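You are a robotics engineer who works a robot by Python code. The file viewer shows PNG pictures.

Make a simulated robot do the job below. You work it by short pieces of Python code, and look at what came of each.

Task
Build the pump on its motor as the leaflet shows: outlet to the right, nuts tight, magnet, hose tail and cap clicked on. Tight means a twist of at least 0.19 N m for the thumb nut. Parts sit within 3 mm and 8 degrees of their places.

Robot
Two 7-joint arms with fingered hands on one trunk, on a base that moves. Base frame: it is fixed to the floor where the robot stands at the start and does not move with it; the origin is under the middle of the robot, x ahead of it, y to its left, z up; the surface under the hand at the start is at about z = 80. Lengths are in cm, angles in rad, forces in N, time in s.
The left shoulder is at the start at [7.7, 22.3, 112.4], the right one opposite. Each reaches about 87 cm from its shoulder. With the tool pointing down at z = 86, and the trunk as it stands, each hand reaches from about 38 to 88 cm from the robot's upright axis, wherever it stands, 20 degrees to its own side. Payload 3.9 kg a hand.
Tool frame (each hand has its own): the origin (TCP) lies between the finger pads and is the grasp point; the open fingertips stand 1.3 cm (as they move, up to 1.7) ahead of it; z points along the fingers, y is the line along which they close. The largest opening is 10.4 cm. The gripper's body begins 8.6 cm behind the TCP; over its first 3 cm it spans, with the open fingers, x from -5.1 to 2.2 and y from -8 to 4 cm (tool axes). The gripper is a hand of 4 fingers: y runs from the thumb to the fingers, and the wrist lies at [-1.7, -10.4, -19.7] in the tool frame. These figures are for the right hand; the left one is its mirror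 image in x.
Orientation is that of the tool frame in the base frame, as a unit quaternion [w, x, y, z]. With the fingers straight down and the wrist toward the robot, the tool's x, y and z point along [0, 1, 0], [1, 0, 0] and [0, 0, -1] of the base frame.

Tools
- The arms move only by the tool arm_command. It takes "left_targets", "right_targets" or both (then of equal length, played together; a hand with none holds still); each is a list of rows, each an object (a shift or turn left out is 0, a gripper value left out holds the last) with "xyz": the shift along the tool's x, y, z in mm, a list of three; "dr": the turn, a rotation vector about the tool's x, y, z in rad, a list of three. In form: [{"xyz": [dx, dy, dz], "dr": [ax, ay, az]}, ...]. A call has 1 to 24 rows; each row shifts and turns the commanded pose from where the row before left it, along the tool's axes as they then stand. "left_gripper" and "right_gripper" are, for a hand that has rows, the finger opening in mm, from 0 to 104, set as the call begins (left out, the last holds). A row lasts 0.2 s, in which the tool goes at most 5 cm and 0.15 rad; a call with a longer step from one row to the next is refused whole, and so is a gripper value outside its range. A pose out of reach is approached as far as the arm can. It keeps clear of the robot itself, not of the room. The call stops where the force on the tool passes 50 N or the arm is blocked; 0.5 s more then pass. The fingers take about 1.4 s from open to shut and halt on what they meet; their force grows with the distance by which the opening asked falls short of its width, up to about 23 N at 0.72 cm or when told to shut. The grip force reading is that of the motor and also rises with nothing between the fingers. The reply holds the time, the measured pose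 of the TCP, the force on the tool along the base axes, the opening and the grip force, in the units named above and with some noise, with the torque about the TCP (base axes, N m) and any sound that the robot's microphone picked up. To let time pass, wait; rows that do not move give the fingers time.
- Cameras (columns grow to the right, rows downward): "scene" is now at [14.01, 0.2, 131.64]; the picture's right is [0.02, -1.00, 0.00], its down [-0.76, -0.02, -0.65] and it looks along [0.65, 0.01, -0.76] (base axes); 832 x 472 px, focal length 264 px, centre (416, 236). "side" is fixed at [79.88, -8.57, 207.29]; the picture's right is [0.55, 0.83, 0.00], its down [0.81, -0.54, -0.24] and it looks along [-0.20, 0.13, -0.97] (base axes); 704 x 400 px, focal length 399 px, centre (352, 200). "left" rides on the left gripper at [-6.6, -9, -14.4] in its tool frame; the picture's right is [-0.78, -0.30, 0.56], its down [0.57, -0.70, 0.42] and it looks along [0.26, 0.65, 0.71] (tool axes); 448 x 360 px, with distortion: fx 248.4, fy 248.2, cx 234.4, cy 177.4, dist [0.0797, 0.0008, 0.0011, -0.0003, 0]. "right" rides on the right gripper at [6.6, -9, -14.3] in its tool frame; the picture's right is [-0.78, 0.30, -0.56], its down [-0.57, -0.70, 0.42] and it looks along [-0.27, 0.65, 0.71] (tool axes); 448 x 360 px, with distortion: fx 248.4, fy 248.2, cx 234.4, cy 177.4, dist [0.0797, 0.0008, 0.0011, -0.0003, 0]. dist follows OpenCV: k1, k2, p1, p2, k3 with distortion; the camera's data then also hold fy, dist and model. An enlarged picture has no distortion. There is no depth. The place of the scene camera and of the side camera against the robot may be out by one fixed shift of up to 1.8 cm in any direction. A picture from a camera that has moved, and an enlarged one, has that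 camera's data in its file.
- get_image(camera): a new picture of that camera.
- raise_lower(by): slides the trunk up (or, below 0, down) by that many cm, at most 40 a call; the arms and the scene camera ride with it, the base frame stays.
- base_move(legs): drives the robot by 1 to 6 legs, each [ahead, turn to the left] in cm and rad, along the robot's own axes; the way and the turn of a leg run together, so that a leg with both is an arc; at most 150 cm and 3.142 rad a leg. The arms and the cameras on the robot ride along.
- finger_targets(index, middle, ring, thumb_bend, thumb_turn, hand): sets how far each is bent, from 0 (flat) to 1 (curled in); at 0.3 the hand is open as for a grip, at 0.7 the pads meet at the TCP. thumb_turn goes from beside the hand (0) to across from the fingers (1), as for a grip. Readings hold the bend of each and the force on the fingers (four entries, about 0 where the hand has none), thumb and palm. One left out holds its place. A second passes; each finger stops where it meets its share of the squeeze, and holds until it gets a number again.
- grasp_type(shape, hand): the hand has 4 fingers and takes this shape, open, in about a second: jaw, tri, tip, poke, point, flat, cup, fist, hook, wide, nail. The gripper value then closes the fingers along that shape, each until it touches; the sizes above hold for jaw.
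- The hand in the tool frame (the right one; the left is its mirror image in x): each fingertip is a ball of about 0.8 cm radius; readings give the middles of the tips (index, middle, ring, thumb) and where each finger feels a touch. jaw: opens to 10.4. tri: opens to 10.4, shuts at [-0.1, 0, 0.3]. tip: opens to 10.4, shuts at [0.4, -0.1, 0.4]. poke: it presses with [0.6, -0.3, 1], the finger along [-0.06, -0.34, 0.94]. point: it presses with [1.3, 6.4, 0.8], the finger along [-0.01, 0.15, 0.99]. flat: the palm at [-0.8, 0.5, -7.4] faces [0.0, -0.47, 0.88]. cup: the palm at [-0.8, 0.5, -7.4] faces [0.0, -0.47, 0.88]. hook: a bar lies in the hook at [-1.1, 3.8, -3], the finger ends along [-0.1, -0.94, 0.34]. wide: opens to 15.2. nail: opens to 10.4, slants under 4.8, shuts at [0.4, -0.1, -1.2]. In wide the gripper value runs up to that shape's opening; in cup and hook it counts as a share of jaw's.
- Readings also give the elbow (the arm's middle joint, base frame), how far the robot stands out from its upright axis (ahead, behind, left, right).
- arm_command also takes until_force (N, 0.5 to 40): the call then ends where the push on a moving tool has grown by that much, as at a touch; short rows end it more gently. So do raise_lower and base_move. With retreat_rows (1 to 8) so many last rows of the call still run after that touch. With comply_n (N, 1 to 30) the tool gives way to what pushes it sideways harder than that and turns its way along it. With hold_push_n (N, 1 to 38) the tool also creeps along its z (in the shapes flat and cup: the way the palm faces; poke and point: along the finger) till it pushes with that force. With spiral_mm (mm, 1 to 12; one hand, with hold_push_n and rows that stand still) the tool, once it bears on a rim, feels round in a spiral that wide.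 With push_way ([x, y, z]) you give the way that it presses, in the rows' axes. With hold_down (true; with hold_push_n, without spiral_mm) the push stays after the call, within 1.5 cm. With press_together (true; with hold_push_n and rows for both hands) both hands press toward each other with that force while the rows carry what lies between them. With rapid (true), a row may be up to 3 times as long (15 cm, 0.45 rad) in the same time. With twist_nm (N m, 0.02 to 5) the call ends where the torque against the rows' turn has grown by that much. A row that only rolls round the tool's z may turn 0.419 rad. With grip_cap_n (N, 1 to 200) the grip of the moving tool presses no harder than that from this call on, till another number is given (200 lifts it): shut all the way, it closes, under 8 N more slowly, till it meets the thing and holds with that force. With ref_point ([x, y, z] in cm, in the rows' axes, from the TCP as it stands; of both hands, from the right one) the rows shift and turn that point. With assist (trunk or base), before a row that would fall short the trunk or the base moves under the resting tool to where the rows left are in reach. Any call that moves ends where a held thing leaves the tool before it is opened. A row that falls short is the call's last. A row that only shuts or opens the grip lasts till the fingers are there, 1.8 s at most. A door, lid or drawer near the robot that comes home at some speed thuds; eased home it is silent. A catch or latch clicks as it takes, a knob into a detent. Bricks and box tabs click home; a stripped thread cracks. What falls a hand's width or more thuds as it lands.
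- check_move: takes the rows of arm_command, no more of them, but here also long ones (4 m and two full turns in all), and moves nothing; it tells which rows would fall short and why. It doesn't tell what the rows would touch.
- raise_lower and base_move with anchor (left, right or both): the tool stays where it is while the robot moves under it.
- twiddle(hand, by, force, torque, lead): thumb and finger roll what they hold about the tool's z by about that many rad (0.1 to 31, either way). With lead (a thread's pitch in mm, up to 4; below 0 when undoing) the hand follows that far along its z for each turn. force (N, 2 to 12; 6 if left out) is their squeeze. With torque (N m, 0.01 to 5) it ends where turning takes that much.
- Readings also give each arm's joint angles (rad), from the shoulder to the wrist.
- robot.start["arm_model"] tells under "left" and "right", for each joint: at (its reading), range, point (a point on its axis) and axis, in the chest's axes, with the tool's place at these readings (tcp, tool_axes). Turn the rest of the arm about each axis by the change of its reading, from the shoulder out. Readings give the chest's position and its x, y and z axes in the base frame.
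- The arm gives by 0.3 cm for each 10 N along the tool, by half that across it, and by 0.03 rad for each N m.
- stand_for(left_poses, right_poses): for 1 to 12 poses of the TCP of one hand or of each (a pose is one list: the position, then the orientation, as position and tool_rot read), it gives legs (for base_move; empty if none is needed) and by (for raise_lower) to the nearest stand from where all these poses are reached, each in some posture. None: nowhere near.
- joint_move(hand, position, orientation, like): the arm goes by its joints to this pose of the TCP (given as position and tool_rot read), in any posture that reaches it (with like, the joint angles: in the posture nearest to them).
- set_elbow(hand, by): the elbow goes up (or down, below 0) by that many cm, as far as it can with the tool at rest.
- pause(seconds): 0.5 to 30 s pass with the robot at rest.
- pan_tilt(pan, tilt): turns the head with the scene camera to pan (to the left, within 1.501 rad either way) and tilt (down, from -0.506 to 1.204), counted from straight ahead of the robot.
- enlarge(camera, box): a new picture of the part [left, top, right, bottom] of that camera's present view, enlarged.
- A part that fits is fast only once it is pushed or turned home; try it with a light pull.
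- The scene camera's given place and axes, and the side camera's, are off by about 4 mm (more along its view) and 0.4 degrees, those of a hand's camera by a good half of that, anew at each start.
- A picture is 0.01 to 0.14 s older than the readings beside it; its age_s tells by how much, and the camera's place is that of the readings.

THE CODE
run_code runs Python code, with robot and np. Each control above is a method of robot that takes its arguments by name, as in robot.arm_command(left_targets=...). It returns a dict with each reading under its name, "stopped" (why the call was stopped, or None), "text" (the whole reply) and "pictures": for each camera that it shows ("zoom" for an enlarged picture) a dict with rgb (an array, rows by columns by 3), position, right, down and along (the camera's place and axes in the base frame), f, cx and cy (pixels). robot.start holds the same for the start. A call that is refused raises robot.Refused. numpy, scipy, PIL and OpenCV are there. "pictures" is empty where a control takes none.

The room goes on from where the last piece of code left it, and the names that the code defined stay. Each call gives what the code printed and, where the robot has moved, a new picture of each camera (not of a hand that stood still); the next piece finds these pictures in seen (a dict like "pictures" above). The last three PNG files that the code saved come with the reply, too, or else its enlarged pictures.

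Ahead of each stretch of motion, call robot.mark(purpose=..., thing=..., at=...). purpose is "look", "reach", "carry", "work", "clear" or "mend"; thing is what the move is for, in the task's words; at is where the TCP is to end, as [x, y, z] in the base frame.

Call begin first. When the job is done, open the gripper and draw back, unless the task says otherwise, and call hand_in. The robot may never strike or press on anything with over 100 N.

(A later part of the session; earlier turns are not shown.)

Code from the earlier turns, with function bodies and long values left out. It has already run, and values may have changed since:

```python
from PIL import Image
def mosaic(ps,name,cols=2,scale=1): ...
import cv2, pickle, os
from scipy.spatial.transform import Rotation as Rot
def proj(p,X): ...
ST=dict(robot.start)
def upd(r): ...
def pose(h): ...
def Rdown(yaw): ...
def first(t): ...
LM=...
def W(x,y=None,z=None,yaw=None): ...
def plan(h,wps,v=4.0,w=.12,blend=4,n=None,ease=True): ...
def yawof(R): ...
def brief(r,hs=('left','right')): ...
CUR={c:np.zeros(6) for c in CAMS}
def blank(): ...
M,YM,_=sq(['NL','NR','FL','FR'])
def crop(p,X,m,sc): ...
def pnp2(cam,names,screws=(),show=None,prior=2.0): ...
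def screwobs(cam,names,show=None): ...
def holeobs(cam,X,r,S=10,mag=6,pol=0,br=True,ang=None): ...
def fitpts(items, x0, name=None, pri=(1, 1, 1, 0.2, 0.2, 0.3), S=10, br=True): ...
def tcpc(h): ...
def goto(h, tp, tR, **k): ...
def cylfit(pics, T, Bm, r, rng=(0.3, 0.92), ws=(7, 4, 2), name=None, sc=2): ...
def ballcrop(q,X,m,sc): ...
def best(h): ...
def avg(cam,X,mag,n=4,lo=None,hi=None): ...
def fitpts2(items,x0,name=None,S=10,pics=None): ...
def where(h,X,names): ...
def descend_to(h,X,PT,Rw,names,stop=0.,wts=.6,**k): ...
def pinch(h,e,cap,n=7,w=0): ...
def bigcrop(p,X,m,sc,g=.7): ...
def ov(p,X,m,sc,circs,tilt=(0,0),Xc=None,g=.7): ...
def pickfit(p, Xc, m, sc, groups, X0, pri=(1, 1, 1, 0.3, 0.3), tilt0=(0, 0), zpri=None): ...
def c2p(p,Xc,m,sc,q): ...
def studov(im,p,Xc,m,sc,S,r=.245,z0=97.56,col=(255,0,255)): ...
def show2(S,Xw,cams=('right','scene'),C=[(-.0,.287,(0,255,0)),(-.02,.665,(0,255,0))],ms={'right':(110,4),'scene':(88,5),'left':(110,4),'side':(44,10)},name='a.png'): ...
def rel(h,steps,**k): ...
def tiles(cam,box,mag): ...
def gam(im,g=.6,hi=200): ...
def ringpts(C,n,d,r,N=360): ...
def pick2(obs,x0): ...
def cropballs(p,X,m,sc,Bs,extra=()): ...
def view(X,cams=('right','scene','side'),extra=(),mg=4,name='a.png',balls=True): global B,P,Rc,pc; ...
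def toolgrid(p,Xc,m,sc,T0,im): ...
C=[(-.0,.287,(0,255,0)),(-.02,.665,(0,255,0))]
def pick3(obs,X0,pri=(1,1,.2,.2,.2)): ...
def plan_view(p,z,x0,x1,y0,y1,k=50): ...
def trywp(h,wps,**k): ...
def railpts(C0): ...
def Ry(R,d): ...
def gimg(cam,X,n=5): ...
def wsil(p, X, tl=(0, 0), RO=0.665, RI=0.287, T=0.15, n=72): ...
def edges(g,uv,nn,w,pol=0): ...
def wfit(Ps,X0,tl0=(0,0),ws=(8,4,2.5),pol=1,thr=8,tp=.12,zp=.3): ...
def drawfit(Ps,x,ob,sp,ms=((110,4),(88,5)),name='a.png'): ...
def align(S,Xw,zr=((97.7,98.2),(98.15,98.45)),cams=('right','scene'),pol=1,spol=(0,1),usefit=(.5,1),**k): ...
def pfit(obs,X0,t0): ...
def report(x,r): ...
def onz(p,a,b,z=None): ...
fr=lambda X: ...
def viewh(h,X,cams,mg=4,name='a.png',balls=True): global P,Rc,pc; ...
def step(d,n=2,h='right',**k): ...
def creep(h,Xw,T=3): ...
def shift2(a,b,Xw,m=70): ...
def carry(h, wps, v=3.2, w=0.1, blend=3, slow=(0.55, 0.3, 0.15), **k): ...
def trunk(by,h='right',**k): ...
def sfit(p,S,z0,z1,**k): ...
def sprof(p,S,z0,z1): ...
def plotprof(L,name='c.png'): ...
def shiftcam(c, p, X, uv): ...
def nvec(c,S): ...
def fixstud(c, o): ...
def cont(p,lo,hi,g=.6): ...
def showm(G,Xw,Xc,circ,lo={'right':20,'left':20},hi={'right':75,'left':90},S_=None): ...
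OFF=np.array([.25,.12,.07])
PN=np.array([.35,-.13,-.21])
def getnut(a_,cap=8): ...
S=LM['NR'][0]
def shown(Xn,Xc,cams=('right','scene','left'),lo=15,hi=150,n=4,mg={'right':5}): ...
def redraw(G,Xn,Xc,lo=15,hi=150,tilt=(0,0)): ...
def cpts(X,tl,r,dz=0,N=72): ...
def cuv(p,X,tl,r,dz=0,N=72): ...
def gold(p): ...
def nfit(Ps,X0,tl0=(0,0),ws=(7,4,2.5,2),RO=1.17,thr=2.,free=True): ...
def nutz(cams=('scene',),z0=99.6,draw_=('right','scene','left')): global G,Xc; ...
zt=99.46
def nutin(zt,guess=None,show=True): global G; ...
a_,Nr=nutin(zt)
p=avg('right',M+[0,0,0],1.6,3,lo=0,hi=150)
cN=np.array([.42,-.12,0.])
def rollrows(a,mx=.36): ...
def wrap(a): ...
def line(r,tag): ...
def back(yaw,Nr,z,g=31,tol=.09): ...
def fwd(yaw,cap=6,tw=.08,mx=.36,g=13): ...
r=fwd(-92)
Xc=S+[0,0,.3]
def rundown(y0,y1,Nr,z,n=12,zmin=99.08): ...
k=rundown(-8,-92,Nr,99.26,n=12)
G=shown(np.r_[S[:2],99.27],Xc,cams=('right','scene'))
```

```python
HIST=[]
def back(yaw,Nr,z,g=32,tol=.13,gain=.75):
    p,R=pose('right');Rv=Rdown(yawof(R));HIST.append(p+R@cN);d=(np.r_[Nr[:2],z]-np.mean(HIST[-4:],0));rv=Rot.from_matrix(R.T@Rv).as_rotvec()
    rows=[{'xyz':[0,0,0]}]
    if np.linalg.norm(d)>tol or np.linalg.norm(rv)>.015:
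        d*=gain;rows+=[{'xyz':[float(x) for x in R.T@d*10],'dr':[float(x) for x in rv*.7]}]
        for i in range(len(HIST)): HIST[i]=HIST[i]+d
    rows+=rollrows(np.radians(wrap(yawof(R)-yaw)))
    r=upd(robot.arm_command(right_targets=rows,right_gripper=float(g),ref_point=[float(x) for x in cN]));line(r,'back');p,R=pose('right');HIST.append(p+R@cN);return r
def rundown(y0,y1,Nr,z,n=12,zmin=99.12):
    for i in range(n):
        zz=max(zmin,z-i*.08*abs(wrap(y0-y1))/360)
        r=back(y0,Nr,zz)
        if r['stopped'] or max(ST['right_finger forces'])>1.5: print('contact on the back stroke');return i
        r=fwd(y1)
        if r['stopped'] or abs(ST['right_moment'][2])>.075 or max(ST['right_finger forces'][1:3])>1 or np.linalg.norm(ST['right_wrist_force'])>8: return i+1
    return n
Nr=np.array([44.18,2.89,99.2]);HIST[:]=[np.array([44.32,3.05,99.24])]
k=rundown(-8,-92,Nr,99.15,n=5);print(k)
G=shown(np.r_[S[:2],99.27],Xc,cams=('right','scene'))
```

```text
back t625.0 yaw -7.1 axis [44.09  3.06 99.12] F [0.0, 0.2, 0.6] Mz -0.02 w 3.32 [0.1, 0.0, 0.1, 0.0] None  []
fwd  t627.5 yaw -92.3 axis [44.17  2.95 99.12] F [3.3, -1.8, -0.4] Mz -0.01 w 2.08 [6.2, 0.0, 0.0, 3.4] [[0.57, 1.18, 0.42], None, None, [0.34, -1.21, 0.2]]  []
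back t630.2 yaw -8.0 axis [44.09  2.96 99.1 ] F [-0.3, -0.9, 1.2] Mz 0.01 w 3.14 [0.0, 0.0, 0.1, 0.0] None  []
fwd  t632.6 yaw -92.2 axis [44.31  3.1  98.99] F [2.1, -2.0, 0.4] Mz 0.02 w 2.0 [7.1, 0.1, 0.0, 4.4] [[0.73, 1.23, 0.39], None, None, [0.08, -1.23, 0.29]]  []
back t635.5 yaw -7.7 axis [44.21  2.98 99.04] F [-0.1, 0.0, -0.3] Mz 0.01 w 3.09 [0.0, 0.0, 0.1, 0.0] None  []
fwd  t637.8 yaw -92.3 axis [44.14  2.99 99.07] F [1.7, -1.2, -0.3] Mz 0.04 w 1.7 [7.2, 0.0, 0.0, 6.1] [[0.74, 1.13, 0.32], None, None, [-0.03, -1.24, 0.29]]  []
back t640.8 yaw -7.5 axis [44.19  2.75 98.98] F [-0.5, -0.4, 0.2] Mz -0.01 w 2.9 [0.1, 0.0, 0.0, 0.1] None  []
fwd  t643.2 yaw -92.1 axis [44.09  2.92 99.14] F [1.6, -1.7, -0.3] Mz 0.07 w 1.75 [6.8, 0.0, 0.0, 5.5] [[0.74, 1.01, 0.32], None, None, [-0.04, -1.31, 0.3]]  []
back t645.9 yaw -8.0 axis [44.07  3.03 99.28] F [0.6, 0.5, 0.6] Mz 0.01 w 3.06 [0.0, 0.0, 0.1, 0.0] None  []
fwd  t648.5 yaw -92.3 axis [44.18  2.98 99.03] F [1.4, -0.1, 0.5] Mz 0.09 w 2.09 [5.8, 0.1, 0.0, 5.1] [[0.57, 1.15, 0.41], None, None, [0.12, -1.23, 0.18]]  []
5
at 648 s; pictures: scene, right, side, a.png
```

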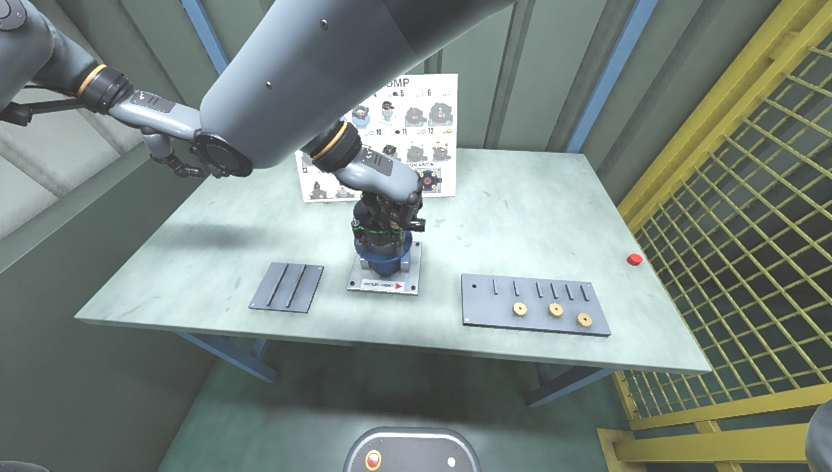

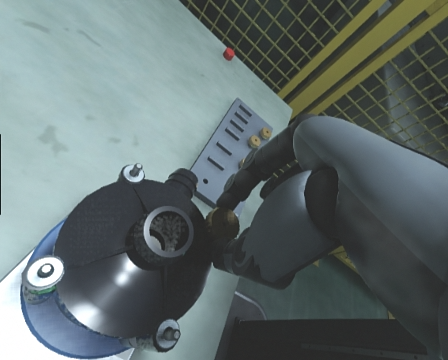

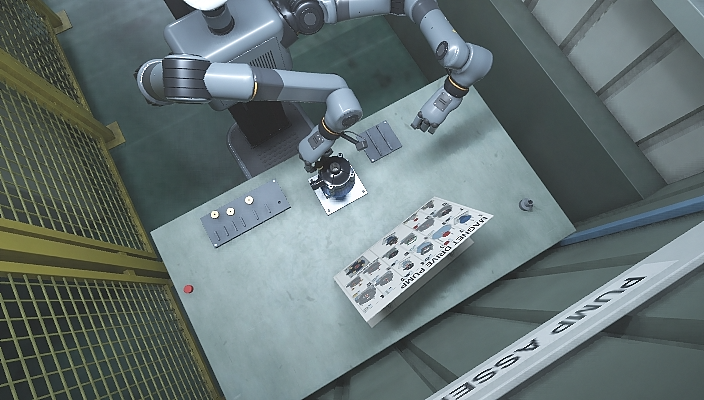

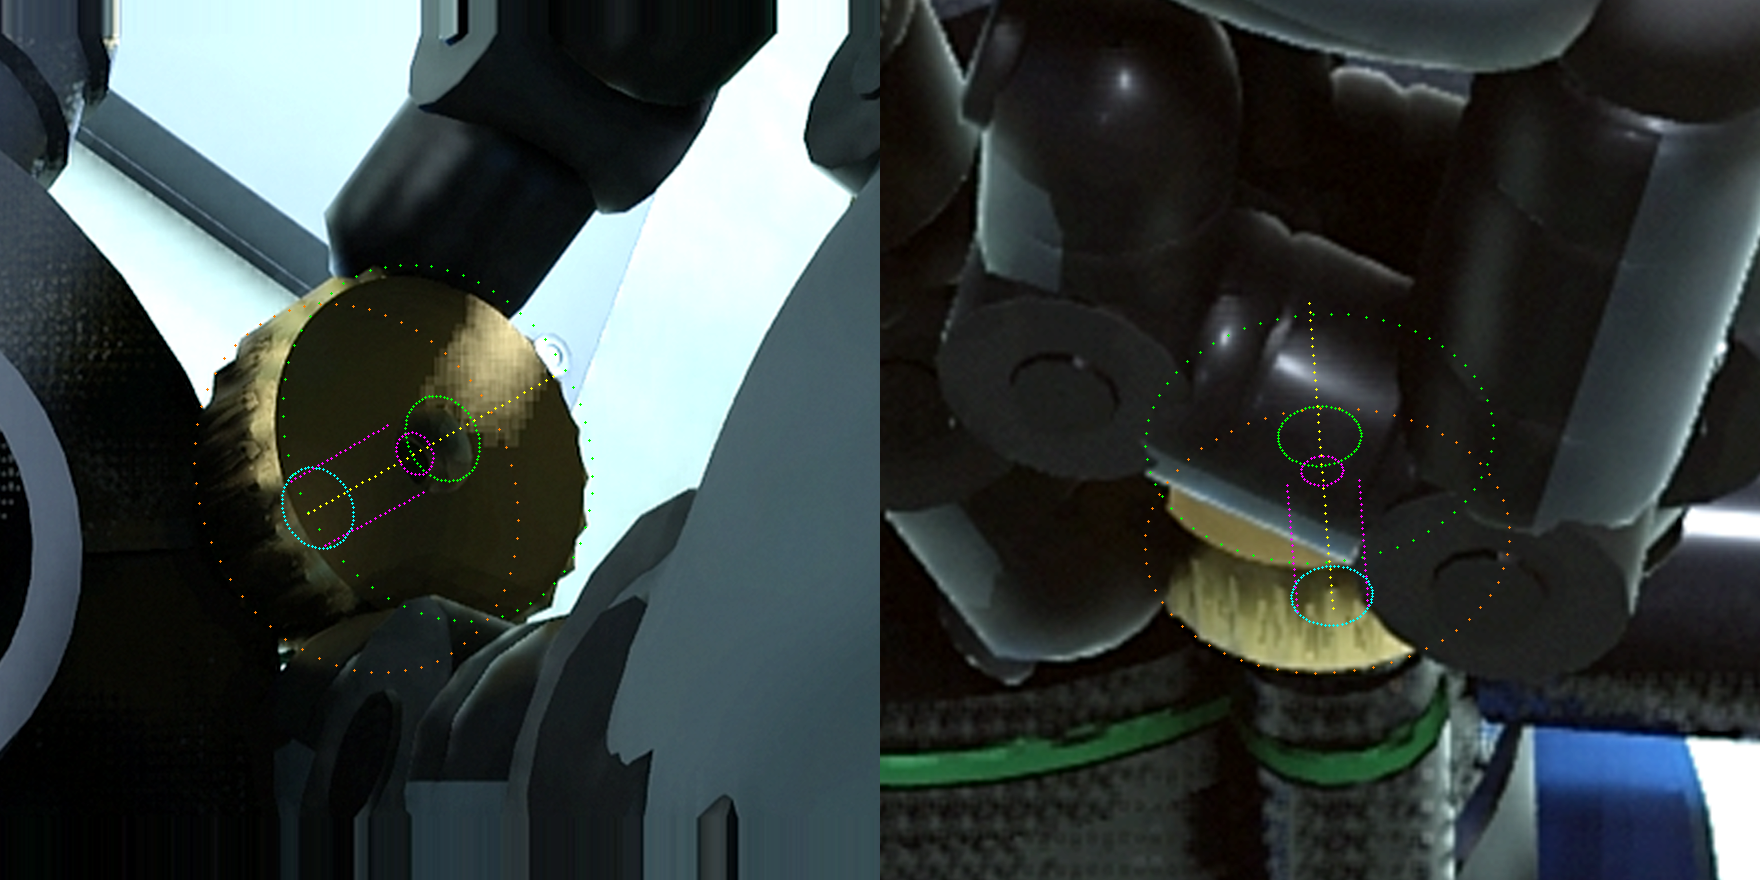

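```python
pnp2('right',['NL','FL','FR'])
p=avg('right',M+[0,0,0],1.6,3,lo=0,hi=150);Image.fromarray(p['rgb']).resize((p['rgb'].shape[1]*3,p['rgb'].shape[0]*3),Image.LANCZOS).save('a.png')
p=avg('scene',np.array([45.5,6,95.]),6,5,lo=0,hi=150);im=cv2.resize(p['rgb'],None,fx=2,fy=2,interpolation=cv2.INTER_CUBIC)
for n in('NL','FL','FR','NR'):
    for u,v in proj(p,cpts(np.r_[LM[n][0][:2],97.68],(0,0),.665))*2+.5: cv2.circle(im,(int(u),int(v)),1,(255,0,255),-1)
Image.fromarray(im).save('b.png')
p=avg('left',np.array([48,8,95.]),3,5,lo=0,hi=150);im=cv2.resize(p['rgb'],None,fx=3,fy=3,interpolation=cv2.INTER_CUBIC)
for n in('NL','FL','FR','NR'):
    for u,v in proj(p,cpts(np.r_[LM[n][0][:2],97.68],(0,0),.665))*3+1: cv2.circle(im,(int(u),int(v)),1,(255,0,255),-1)
Image.fromarray(im).save('c.png')
```

```text
pnp ['NL', 'FL', 'FR'] d [-0.008 -0.133  0.11 ] [-0.5  0.4  0.6] res sig 0.43
at 648 s; pictures: a.png, b.png, c.png
```

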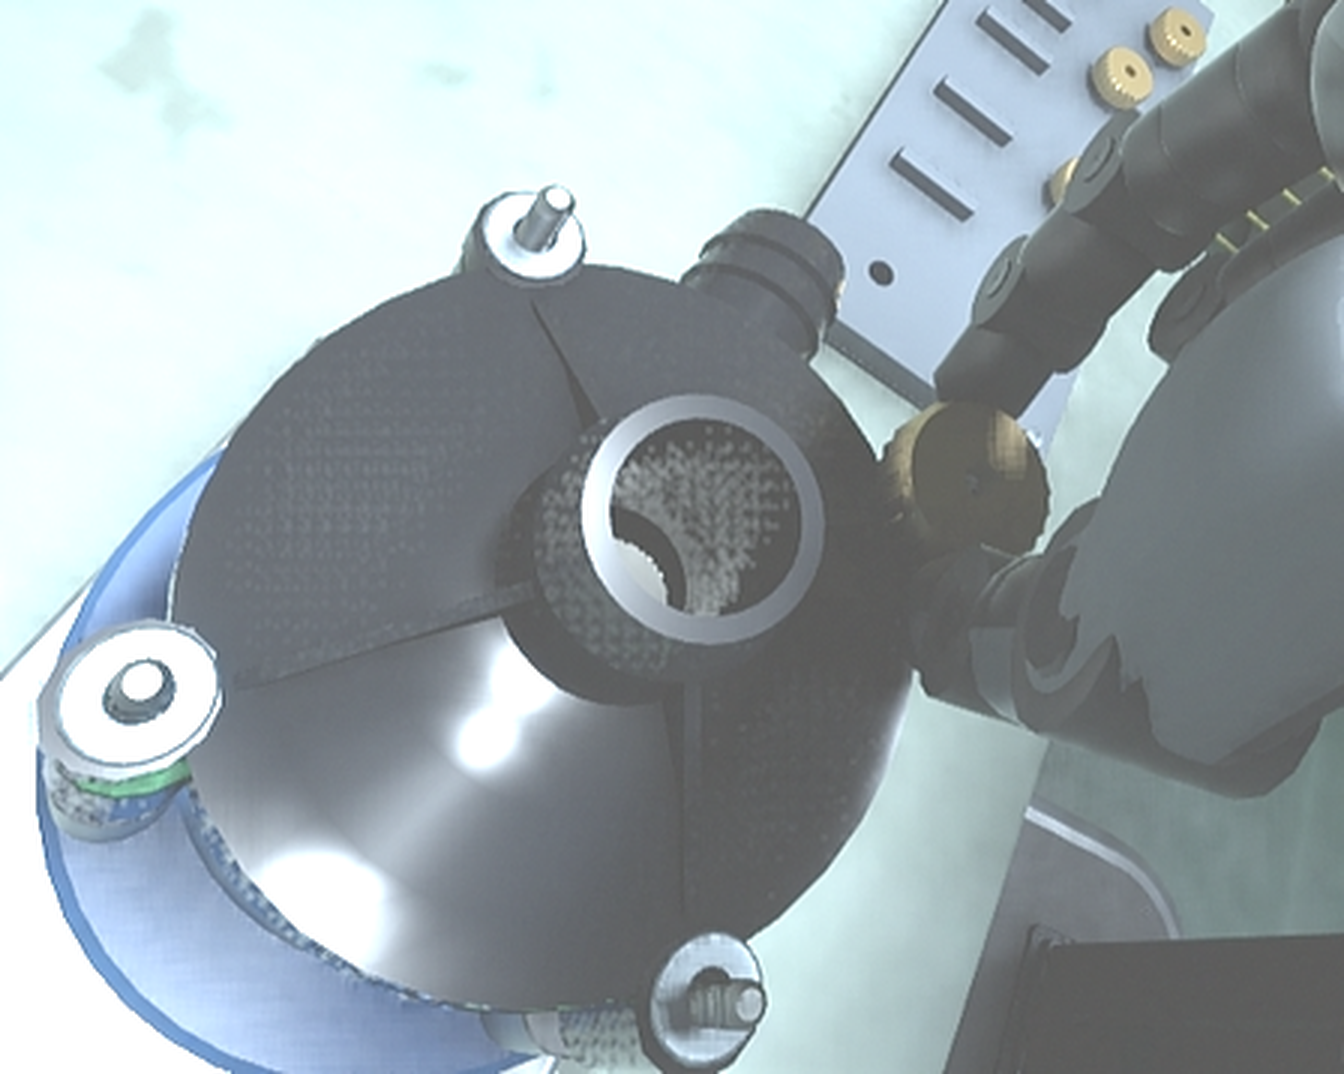

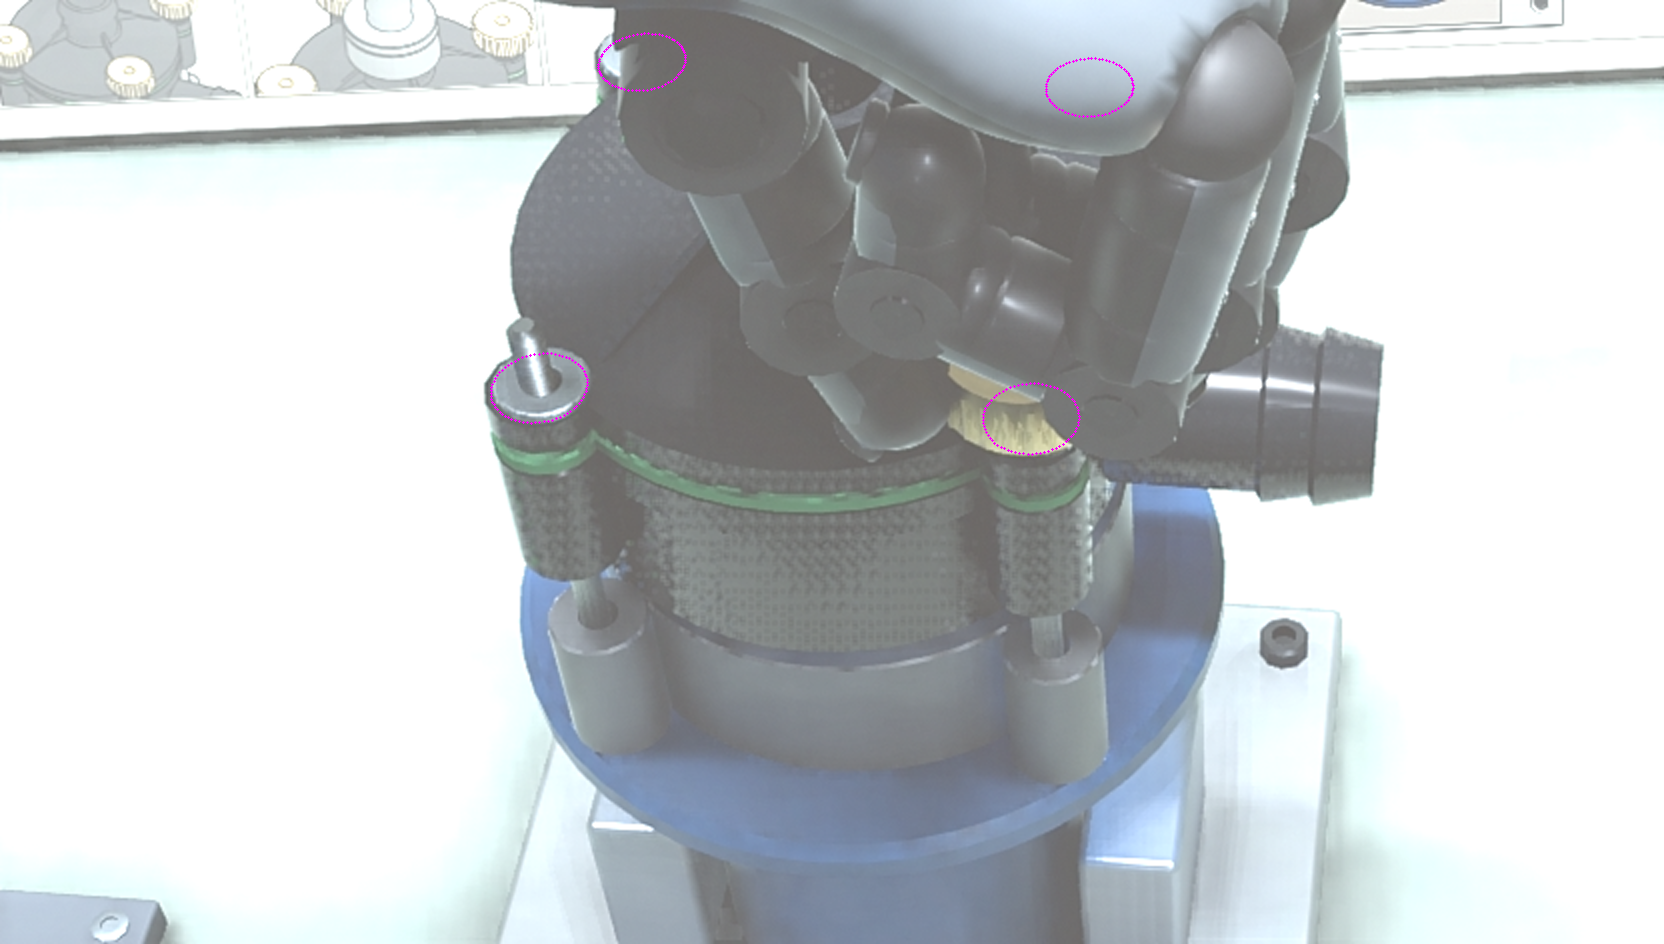

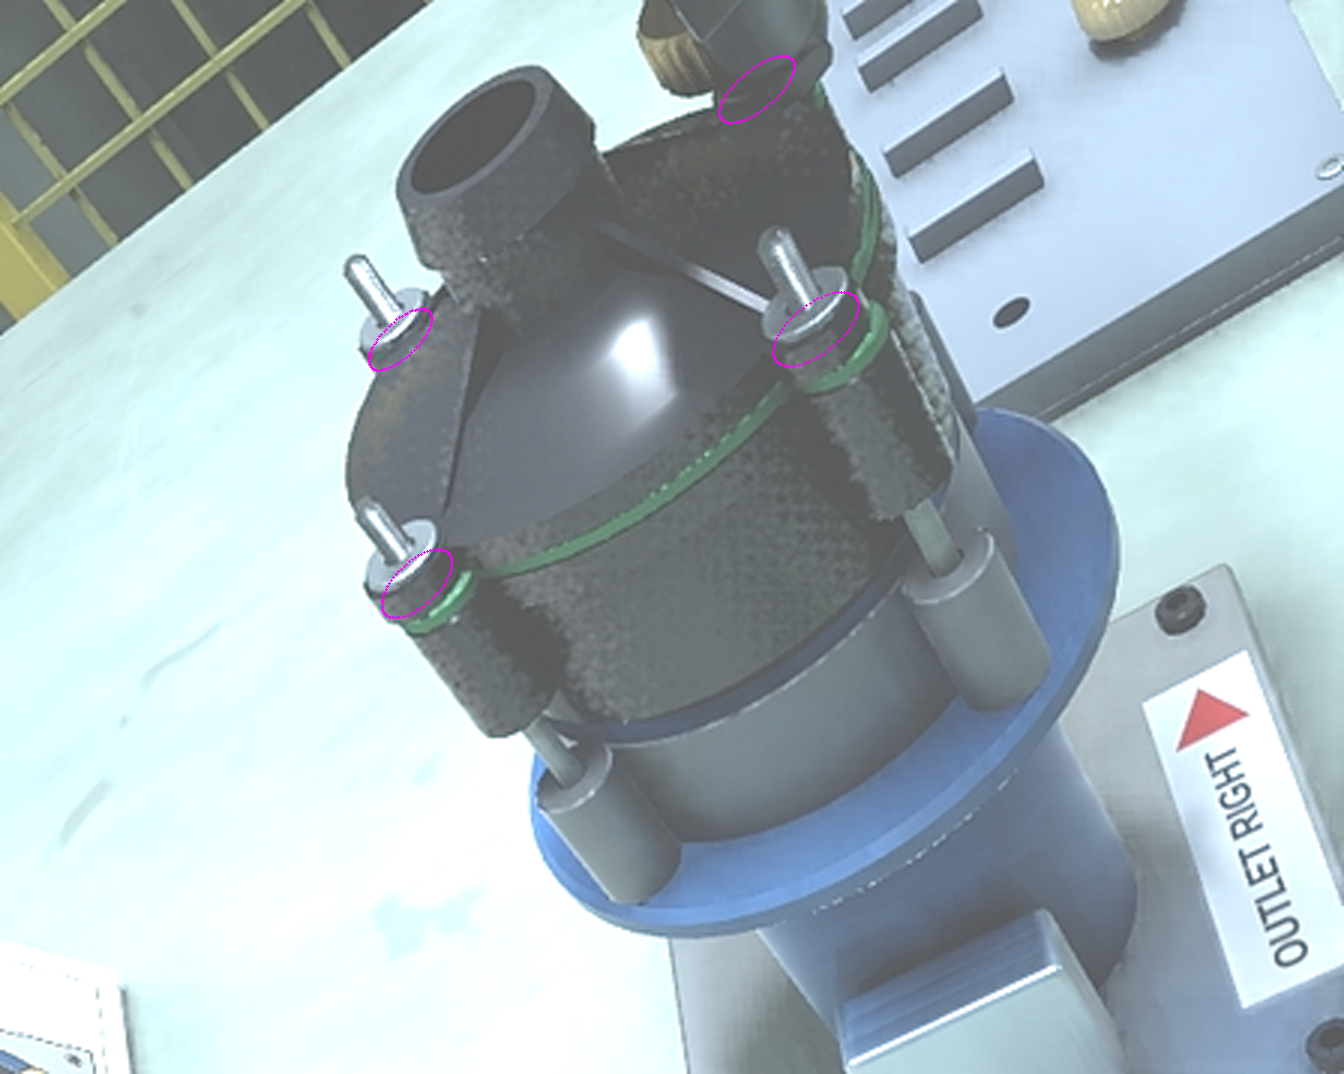

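```python
def ears(names=('NL','FL','FR'),cam='left',name='a.png',dz={}):
    ims=[]
    for n in names:
        S_=LM[n][0];Xc_=S_+[0,0,-1.2];p=gimg(cam,Xc_,5);q=cont(p,15,150)
        im=ov(q,np.r_[S_[:2],97.68+dz.get(n,0)],80,4,C,Xc=Xc_,g=1);ims.append(studov(im,p,Xc_,80,4,S_));EP[n]=(p,Xc_)
    mosaic(ims,name,len(ims))
EP={}
pnp2('left',['NL','FL','FR'])
ears()
ears(cam='right',name='b.png')
```

```text
pnp ['NL'] d [0.01  0.085 0.045] [-0.4  0.   0.1] res sig 0.05
at 648 s; pictures: a.png, b.png
```

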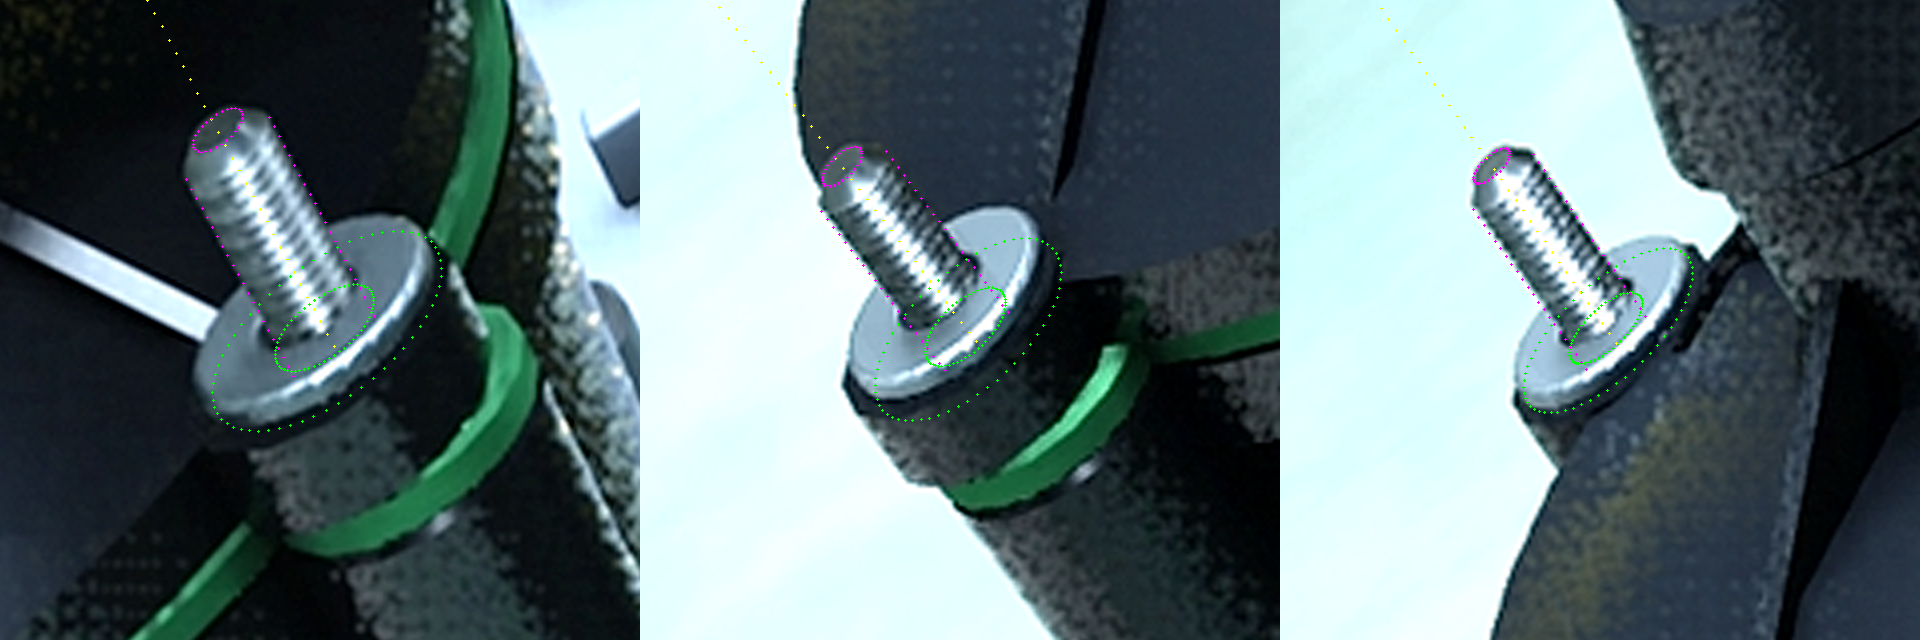

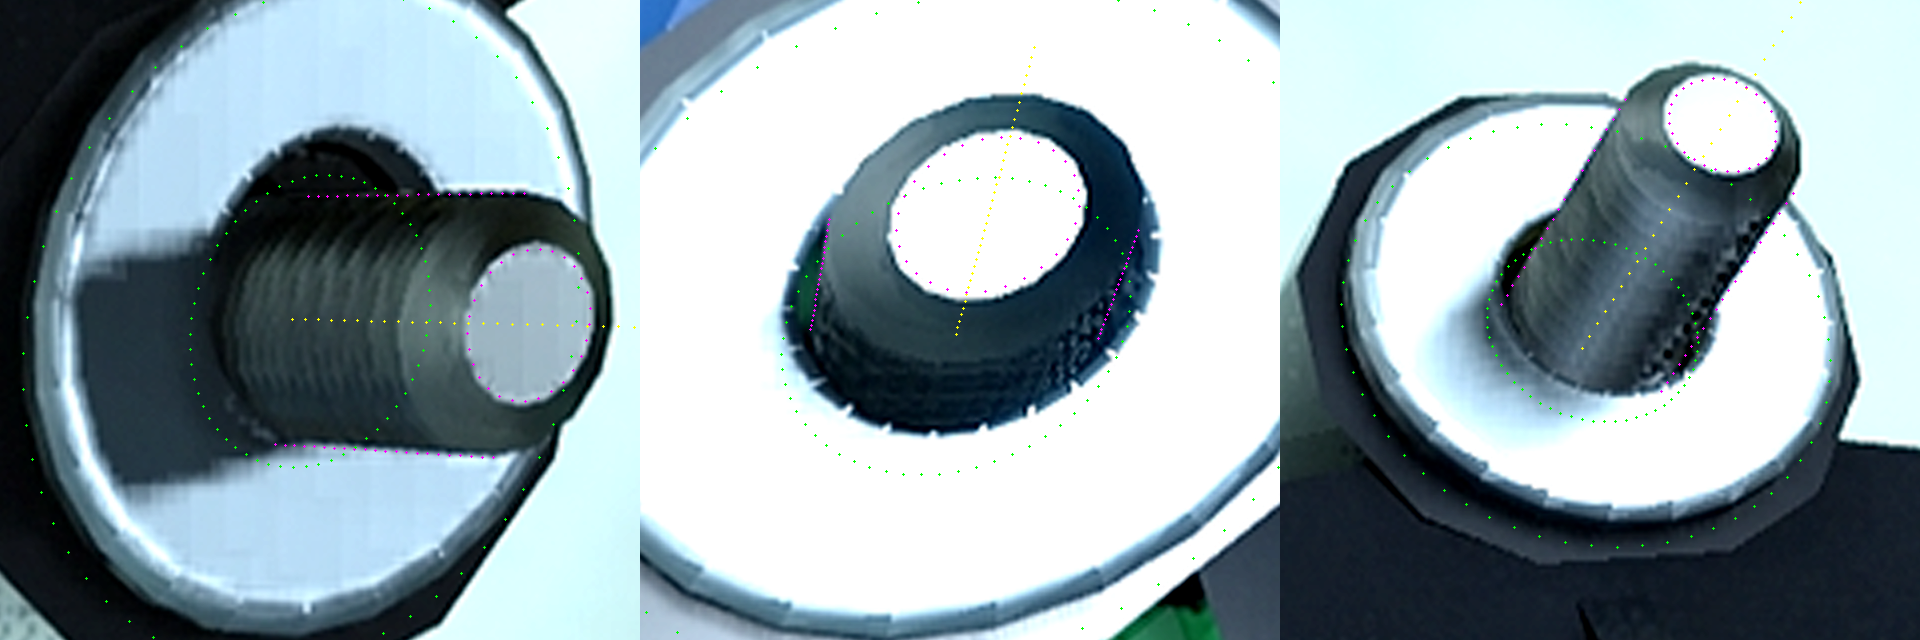

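```python
robot.mark(purpose='work',thing='thumb nut',at=[float(a) for a in pose('right')[0]])
r=upd(robot.arm_command(right_targets=rollrows(np.radians(-84),.3),grip_cap_n=9,right_gripper=10.,ref_point=[float(x) for x in cN]));line(r,'rev ')
ears()
```

```text
rev  t650.4 yaw -8.0 axis [44.1   2.94 99.22] F [0.9, -2.0, 0.2] Mz -0.05 w 1.66 [7.4, 0.1, 0.0, 7.2] [[0.78, 1.08, 0.51], None, None, [0.06, -1.19, 0.32]]  []
at 650 s; pictures: scene, right, side, a.png
```

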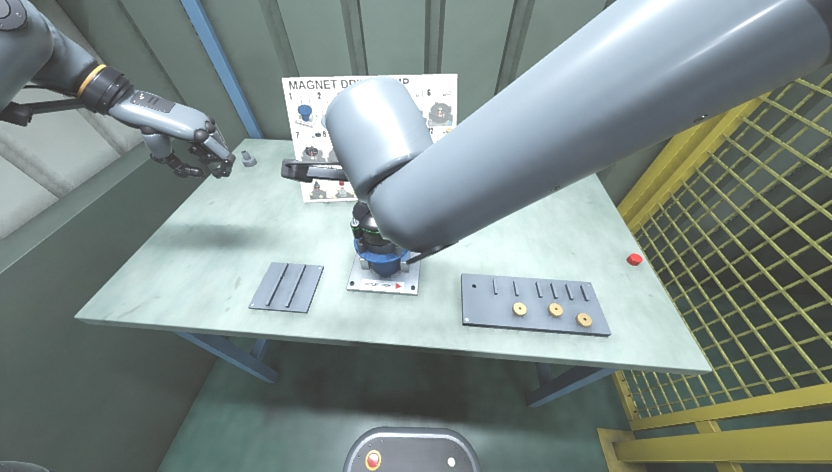

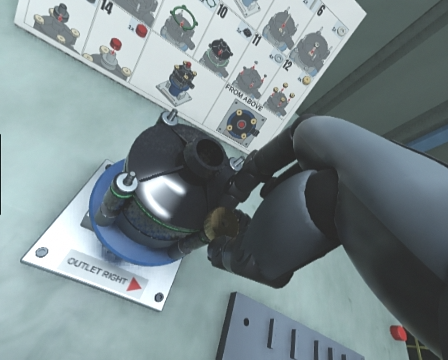

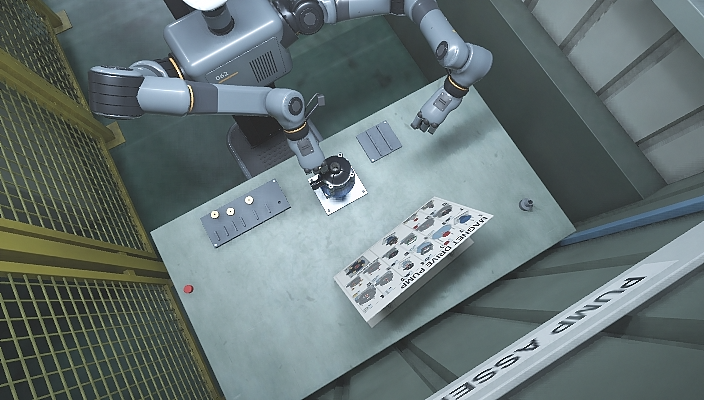

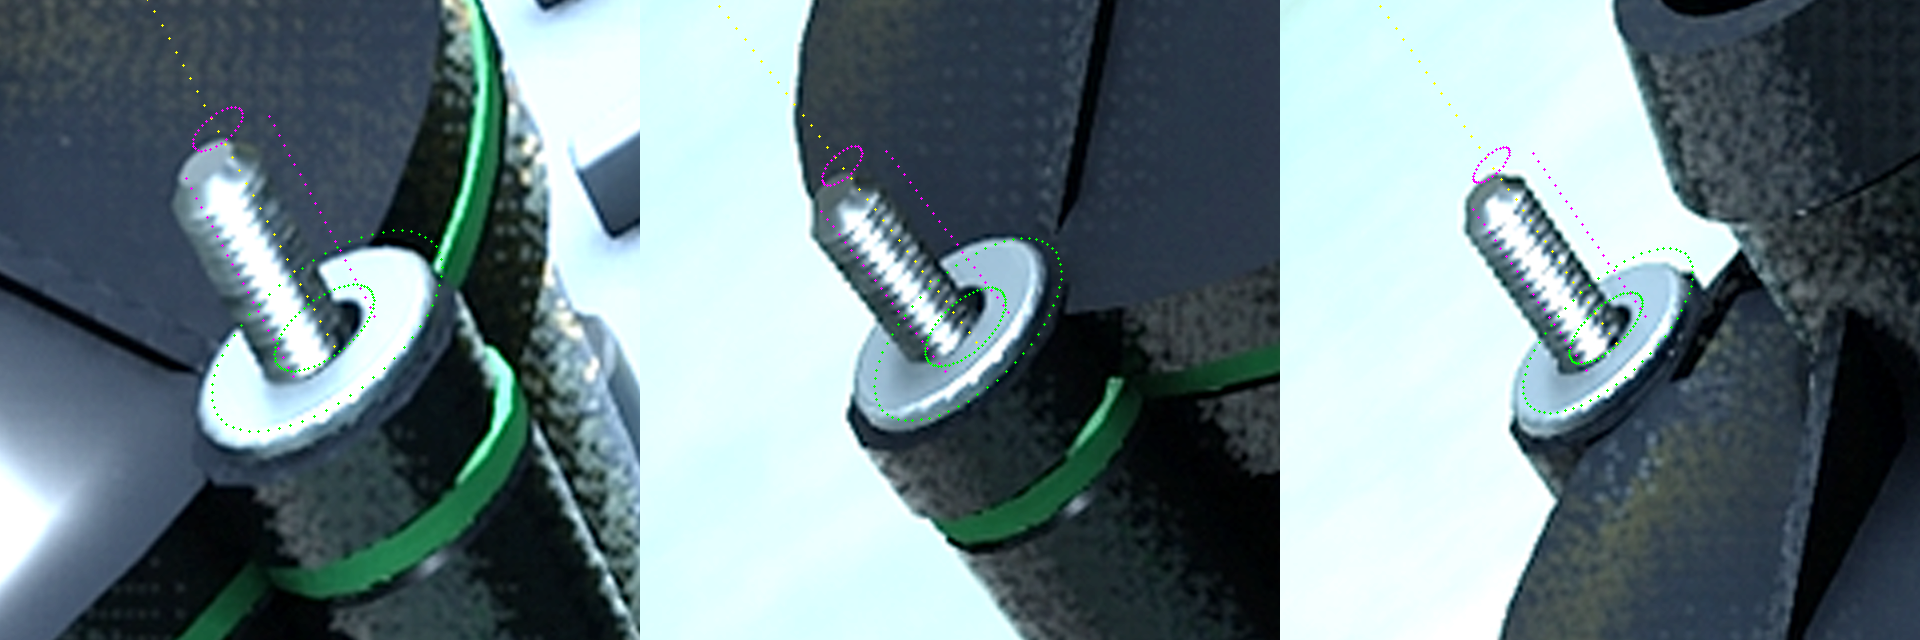

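```python
def tonut(n,via=(),lift=5.5,yaw=118,dry=False):
    p0,R0=pose('right');R=Rdown(yaw);tp=LM[n][0]-R@PN+OFF+[0,.08,0];y0=yawof(R0)
    wps=[W(p0+[0,0,2.2],R0),W(p0+[0,0,lift],Rdown(y0+.15*wrap(yaw-y0)))]+list(via)+[W(tp+[0,0,8],R),W(tp+[0,0,1.9],R)]
    rows=[{'xyz':[0,0,0]}]+plan('right',wps,4.2,.135,2.5)
    t=robot.check_move(right_targets=rows[:24])['text'];print(len(rows),first(t))
    if dry or 'every row is in reach' not in t or len(rows)>24: return None
    robot.mark(purpose='reach',thing='thumb nut',at=[float(a) for a in tp])
    r=upd(robot.arm_command(right_targets=rows,right_gripper=31.));brief(r,['right'])
    CUR['right'][:]=0
    a_,b_=where('right',LM[n][0],['n1','n2','n3','n4']);viewh('right',LM[n][0],('right','scene'));return a_
tonut('n2',via=[W(np.array([43.5,-3,105.]),Rdown(55)),W(np.array([39.5,-15,99.]),Rdown(100))],dry=True)
blank()
```

```text
21 every row is in reach
at 650 s; pictures: scene, side, z.png
```

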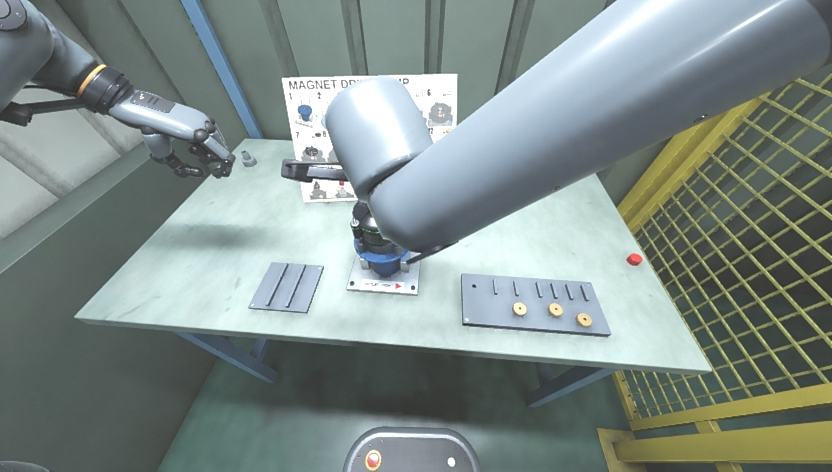

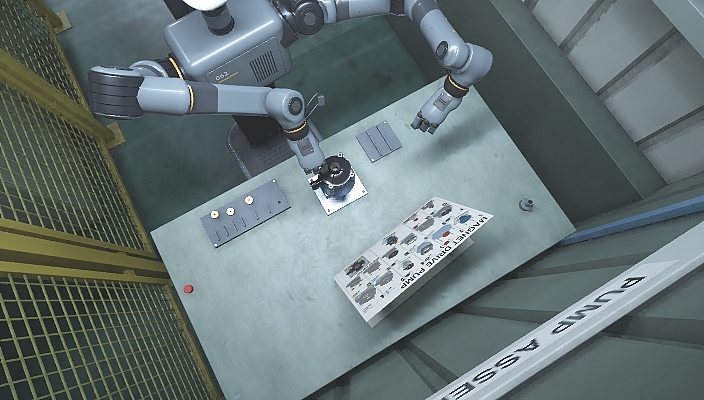

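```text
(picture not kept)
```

```python
a_=tonut('n2',via=[W(np.array([43.5,-3,105.]),Rdown(55)),W(np.array([39.5,-15,99.]),Rdown(100))])
pnp2('left',['NL','FL','FR']);ears(name='b.png')
```

```text
21 every row is in reach
t 656.1 stopped None ["right joints allow a turn about the tool's z of: [0.524, -2.443]"] chest [0.07, 0.01, 110.71]
right [ 37.04 -19.79  84.88] yaw 117.77 z-ax [-0.004 -0.001] F [0.4, 0.3, 0.7] M [0.0, 0.0, 0.02] w 3.16 gf 0.0 [0.0, 0.1, 0.1, 0.1, 0.0, 0.0]
   tips [[0.89, 2.23, 0.43], [-1.1, -0.45, -4.72], [-2.99, -0.68, -5.44], [0.03, -2.32, 0.31]] bend [0.59, 0.93, 0.95, 0.59, 1.0] q [1.81, 1.59, -1.99, 2.27, 2.4, -0.97, -1.51] []
pnp ['n2', 'n3'] d [-0.092 -0.118 -0.025] [ 0.3 -0.2 -0. ] res sig 0.11
in tool: cam [ 0.31  -0.292  1.696] read [ 0.539 -0.256  1.59 ]
pnp ['NL', 'FR'] d [ 0.053 -0.024 -0.021] [-0.2  0.4 -0.1] res sig 0.28
at 656 s; pictures: scene, right, side, a.png, b.png
```

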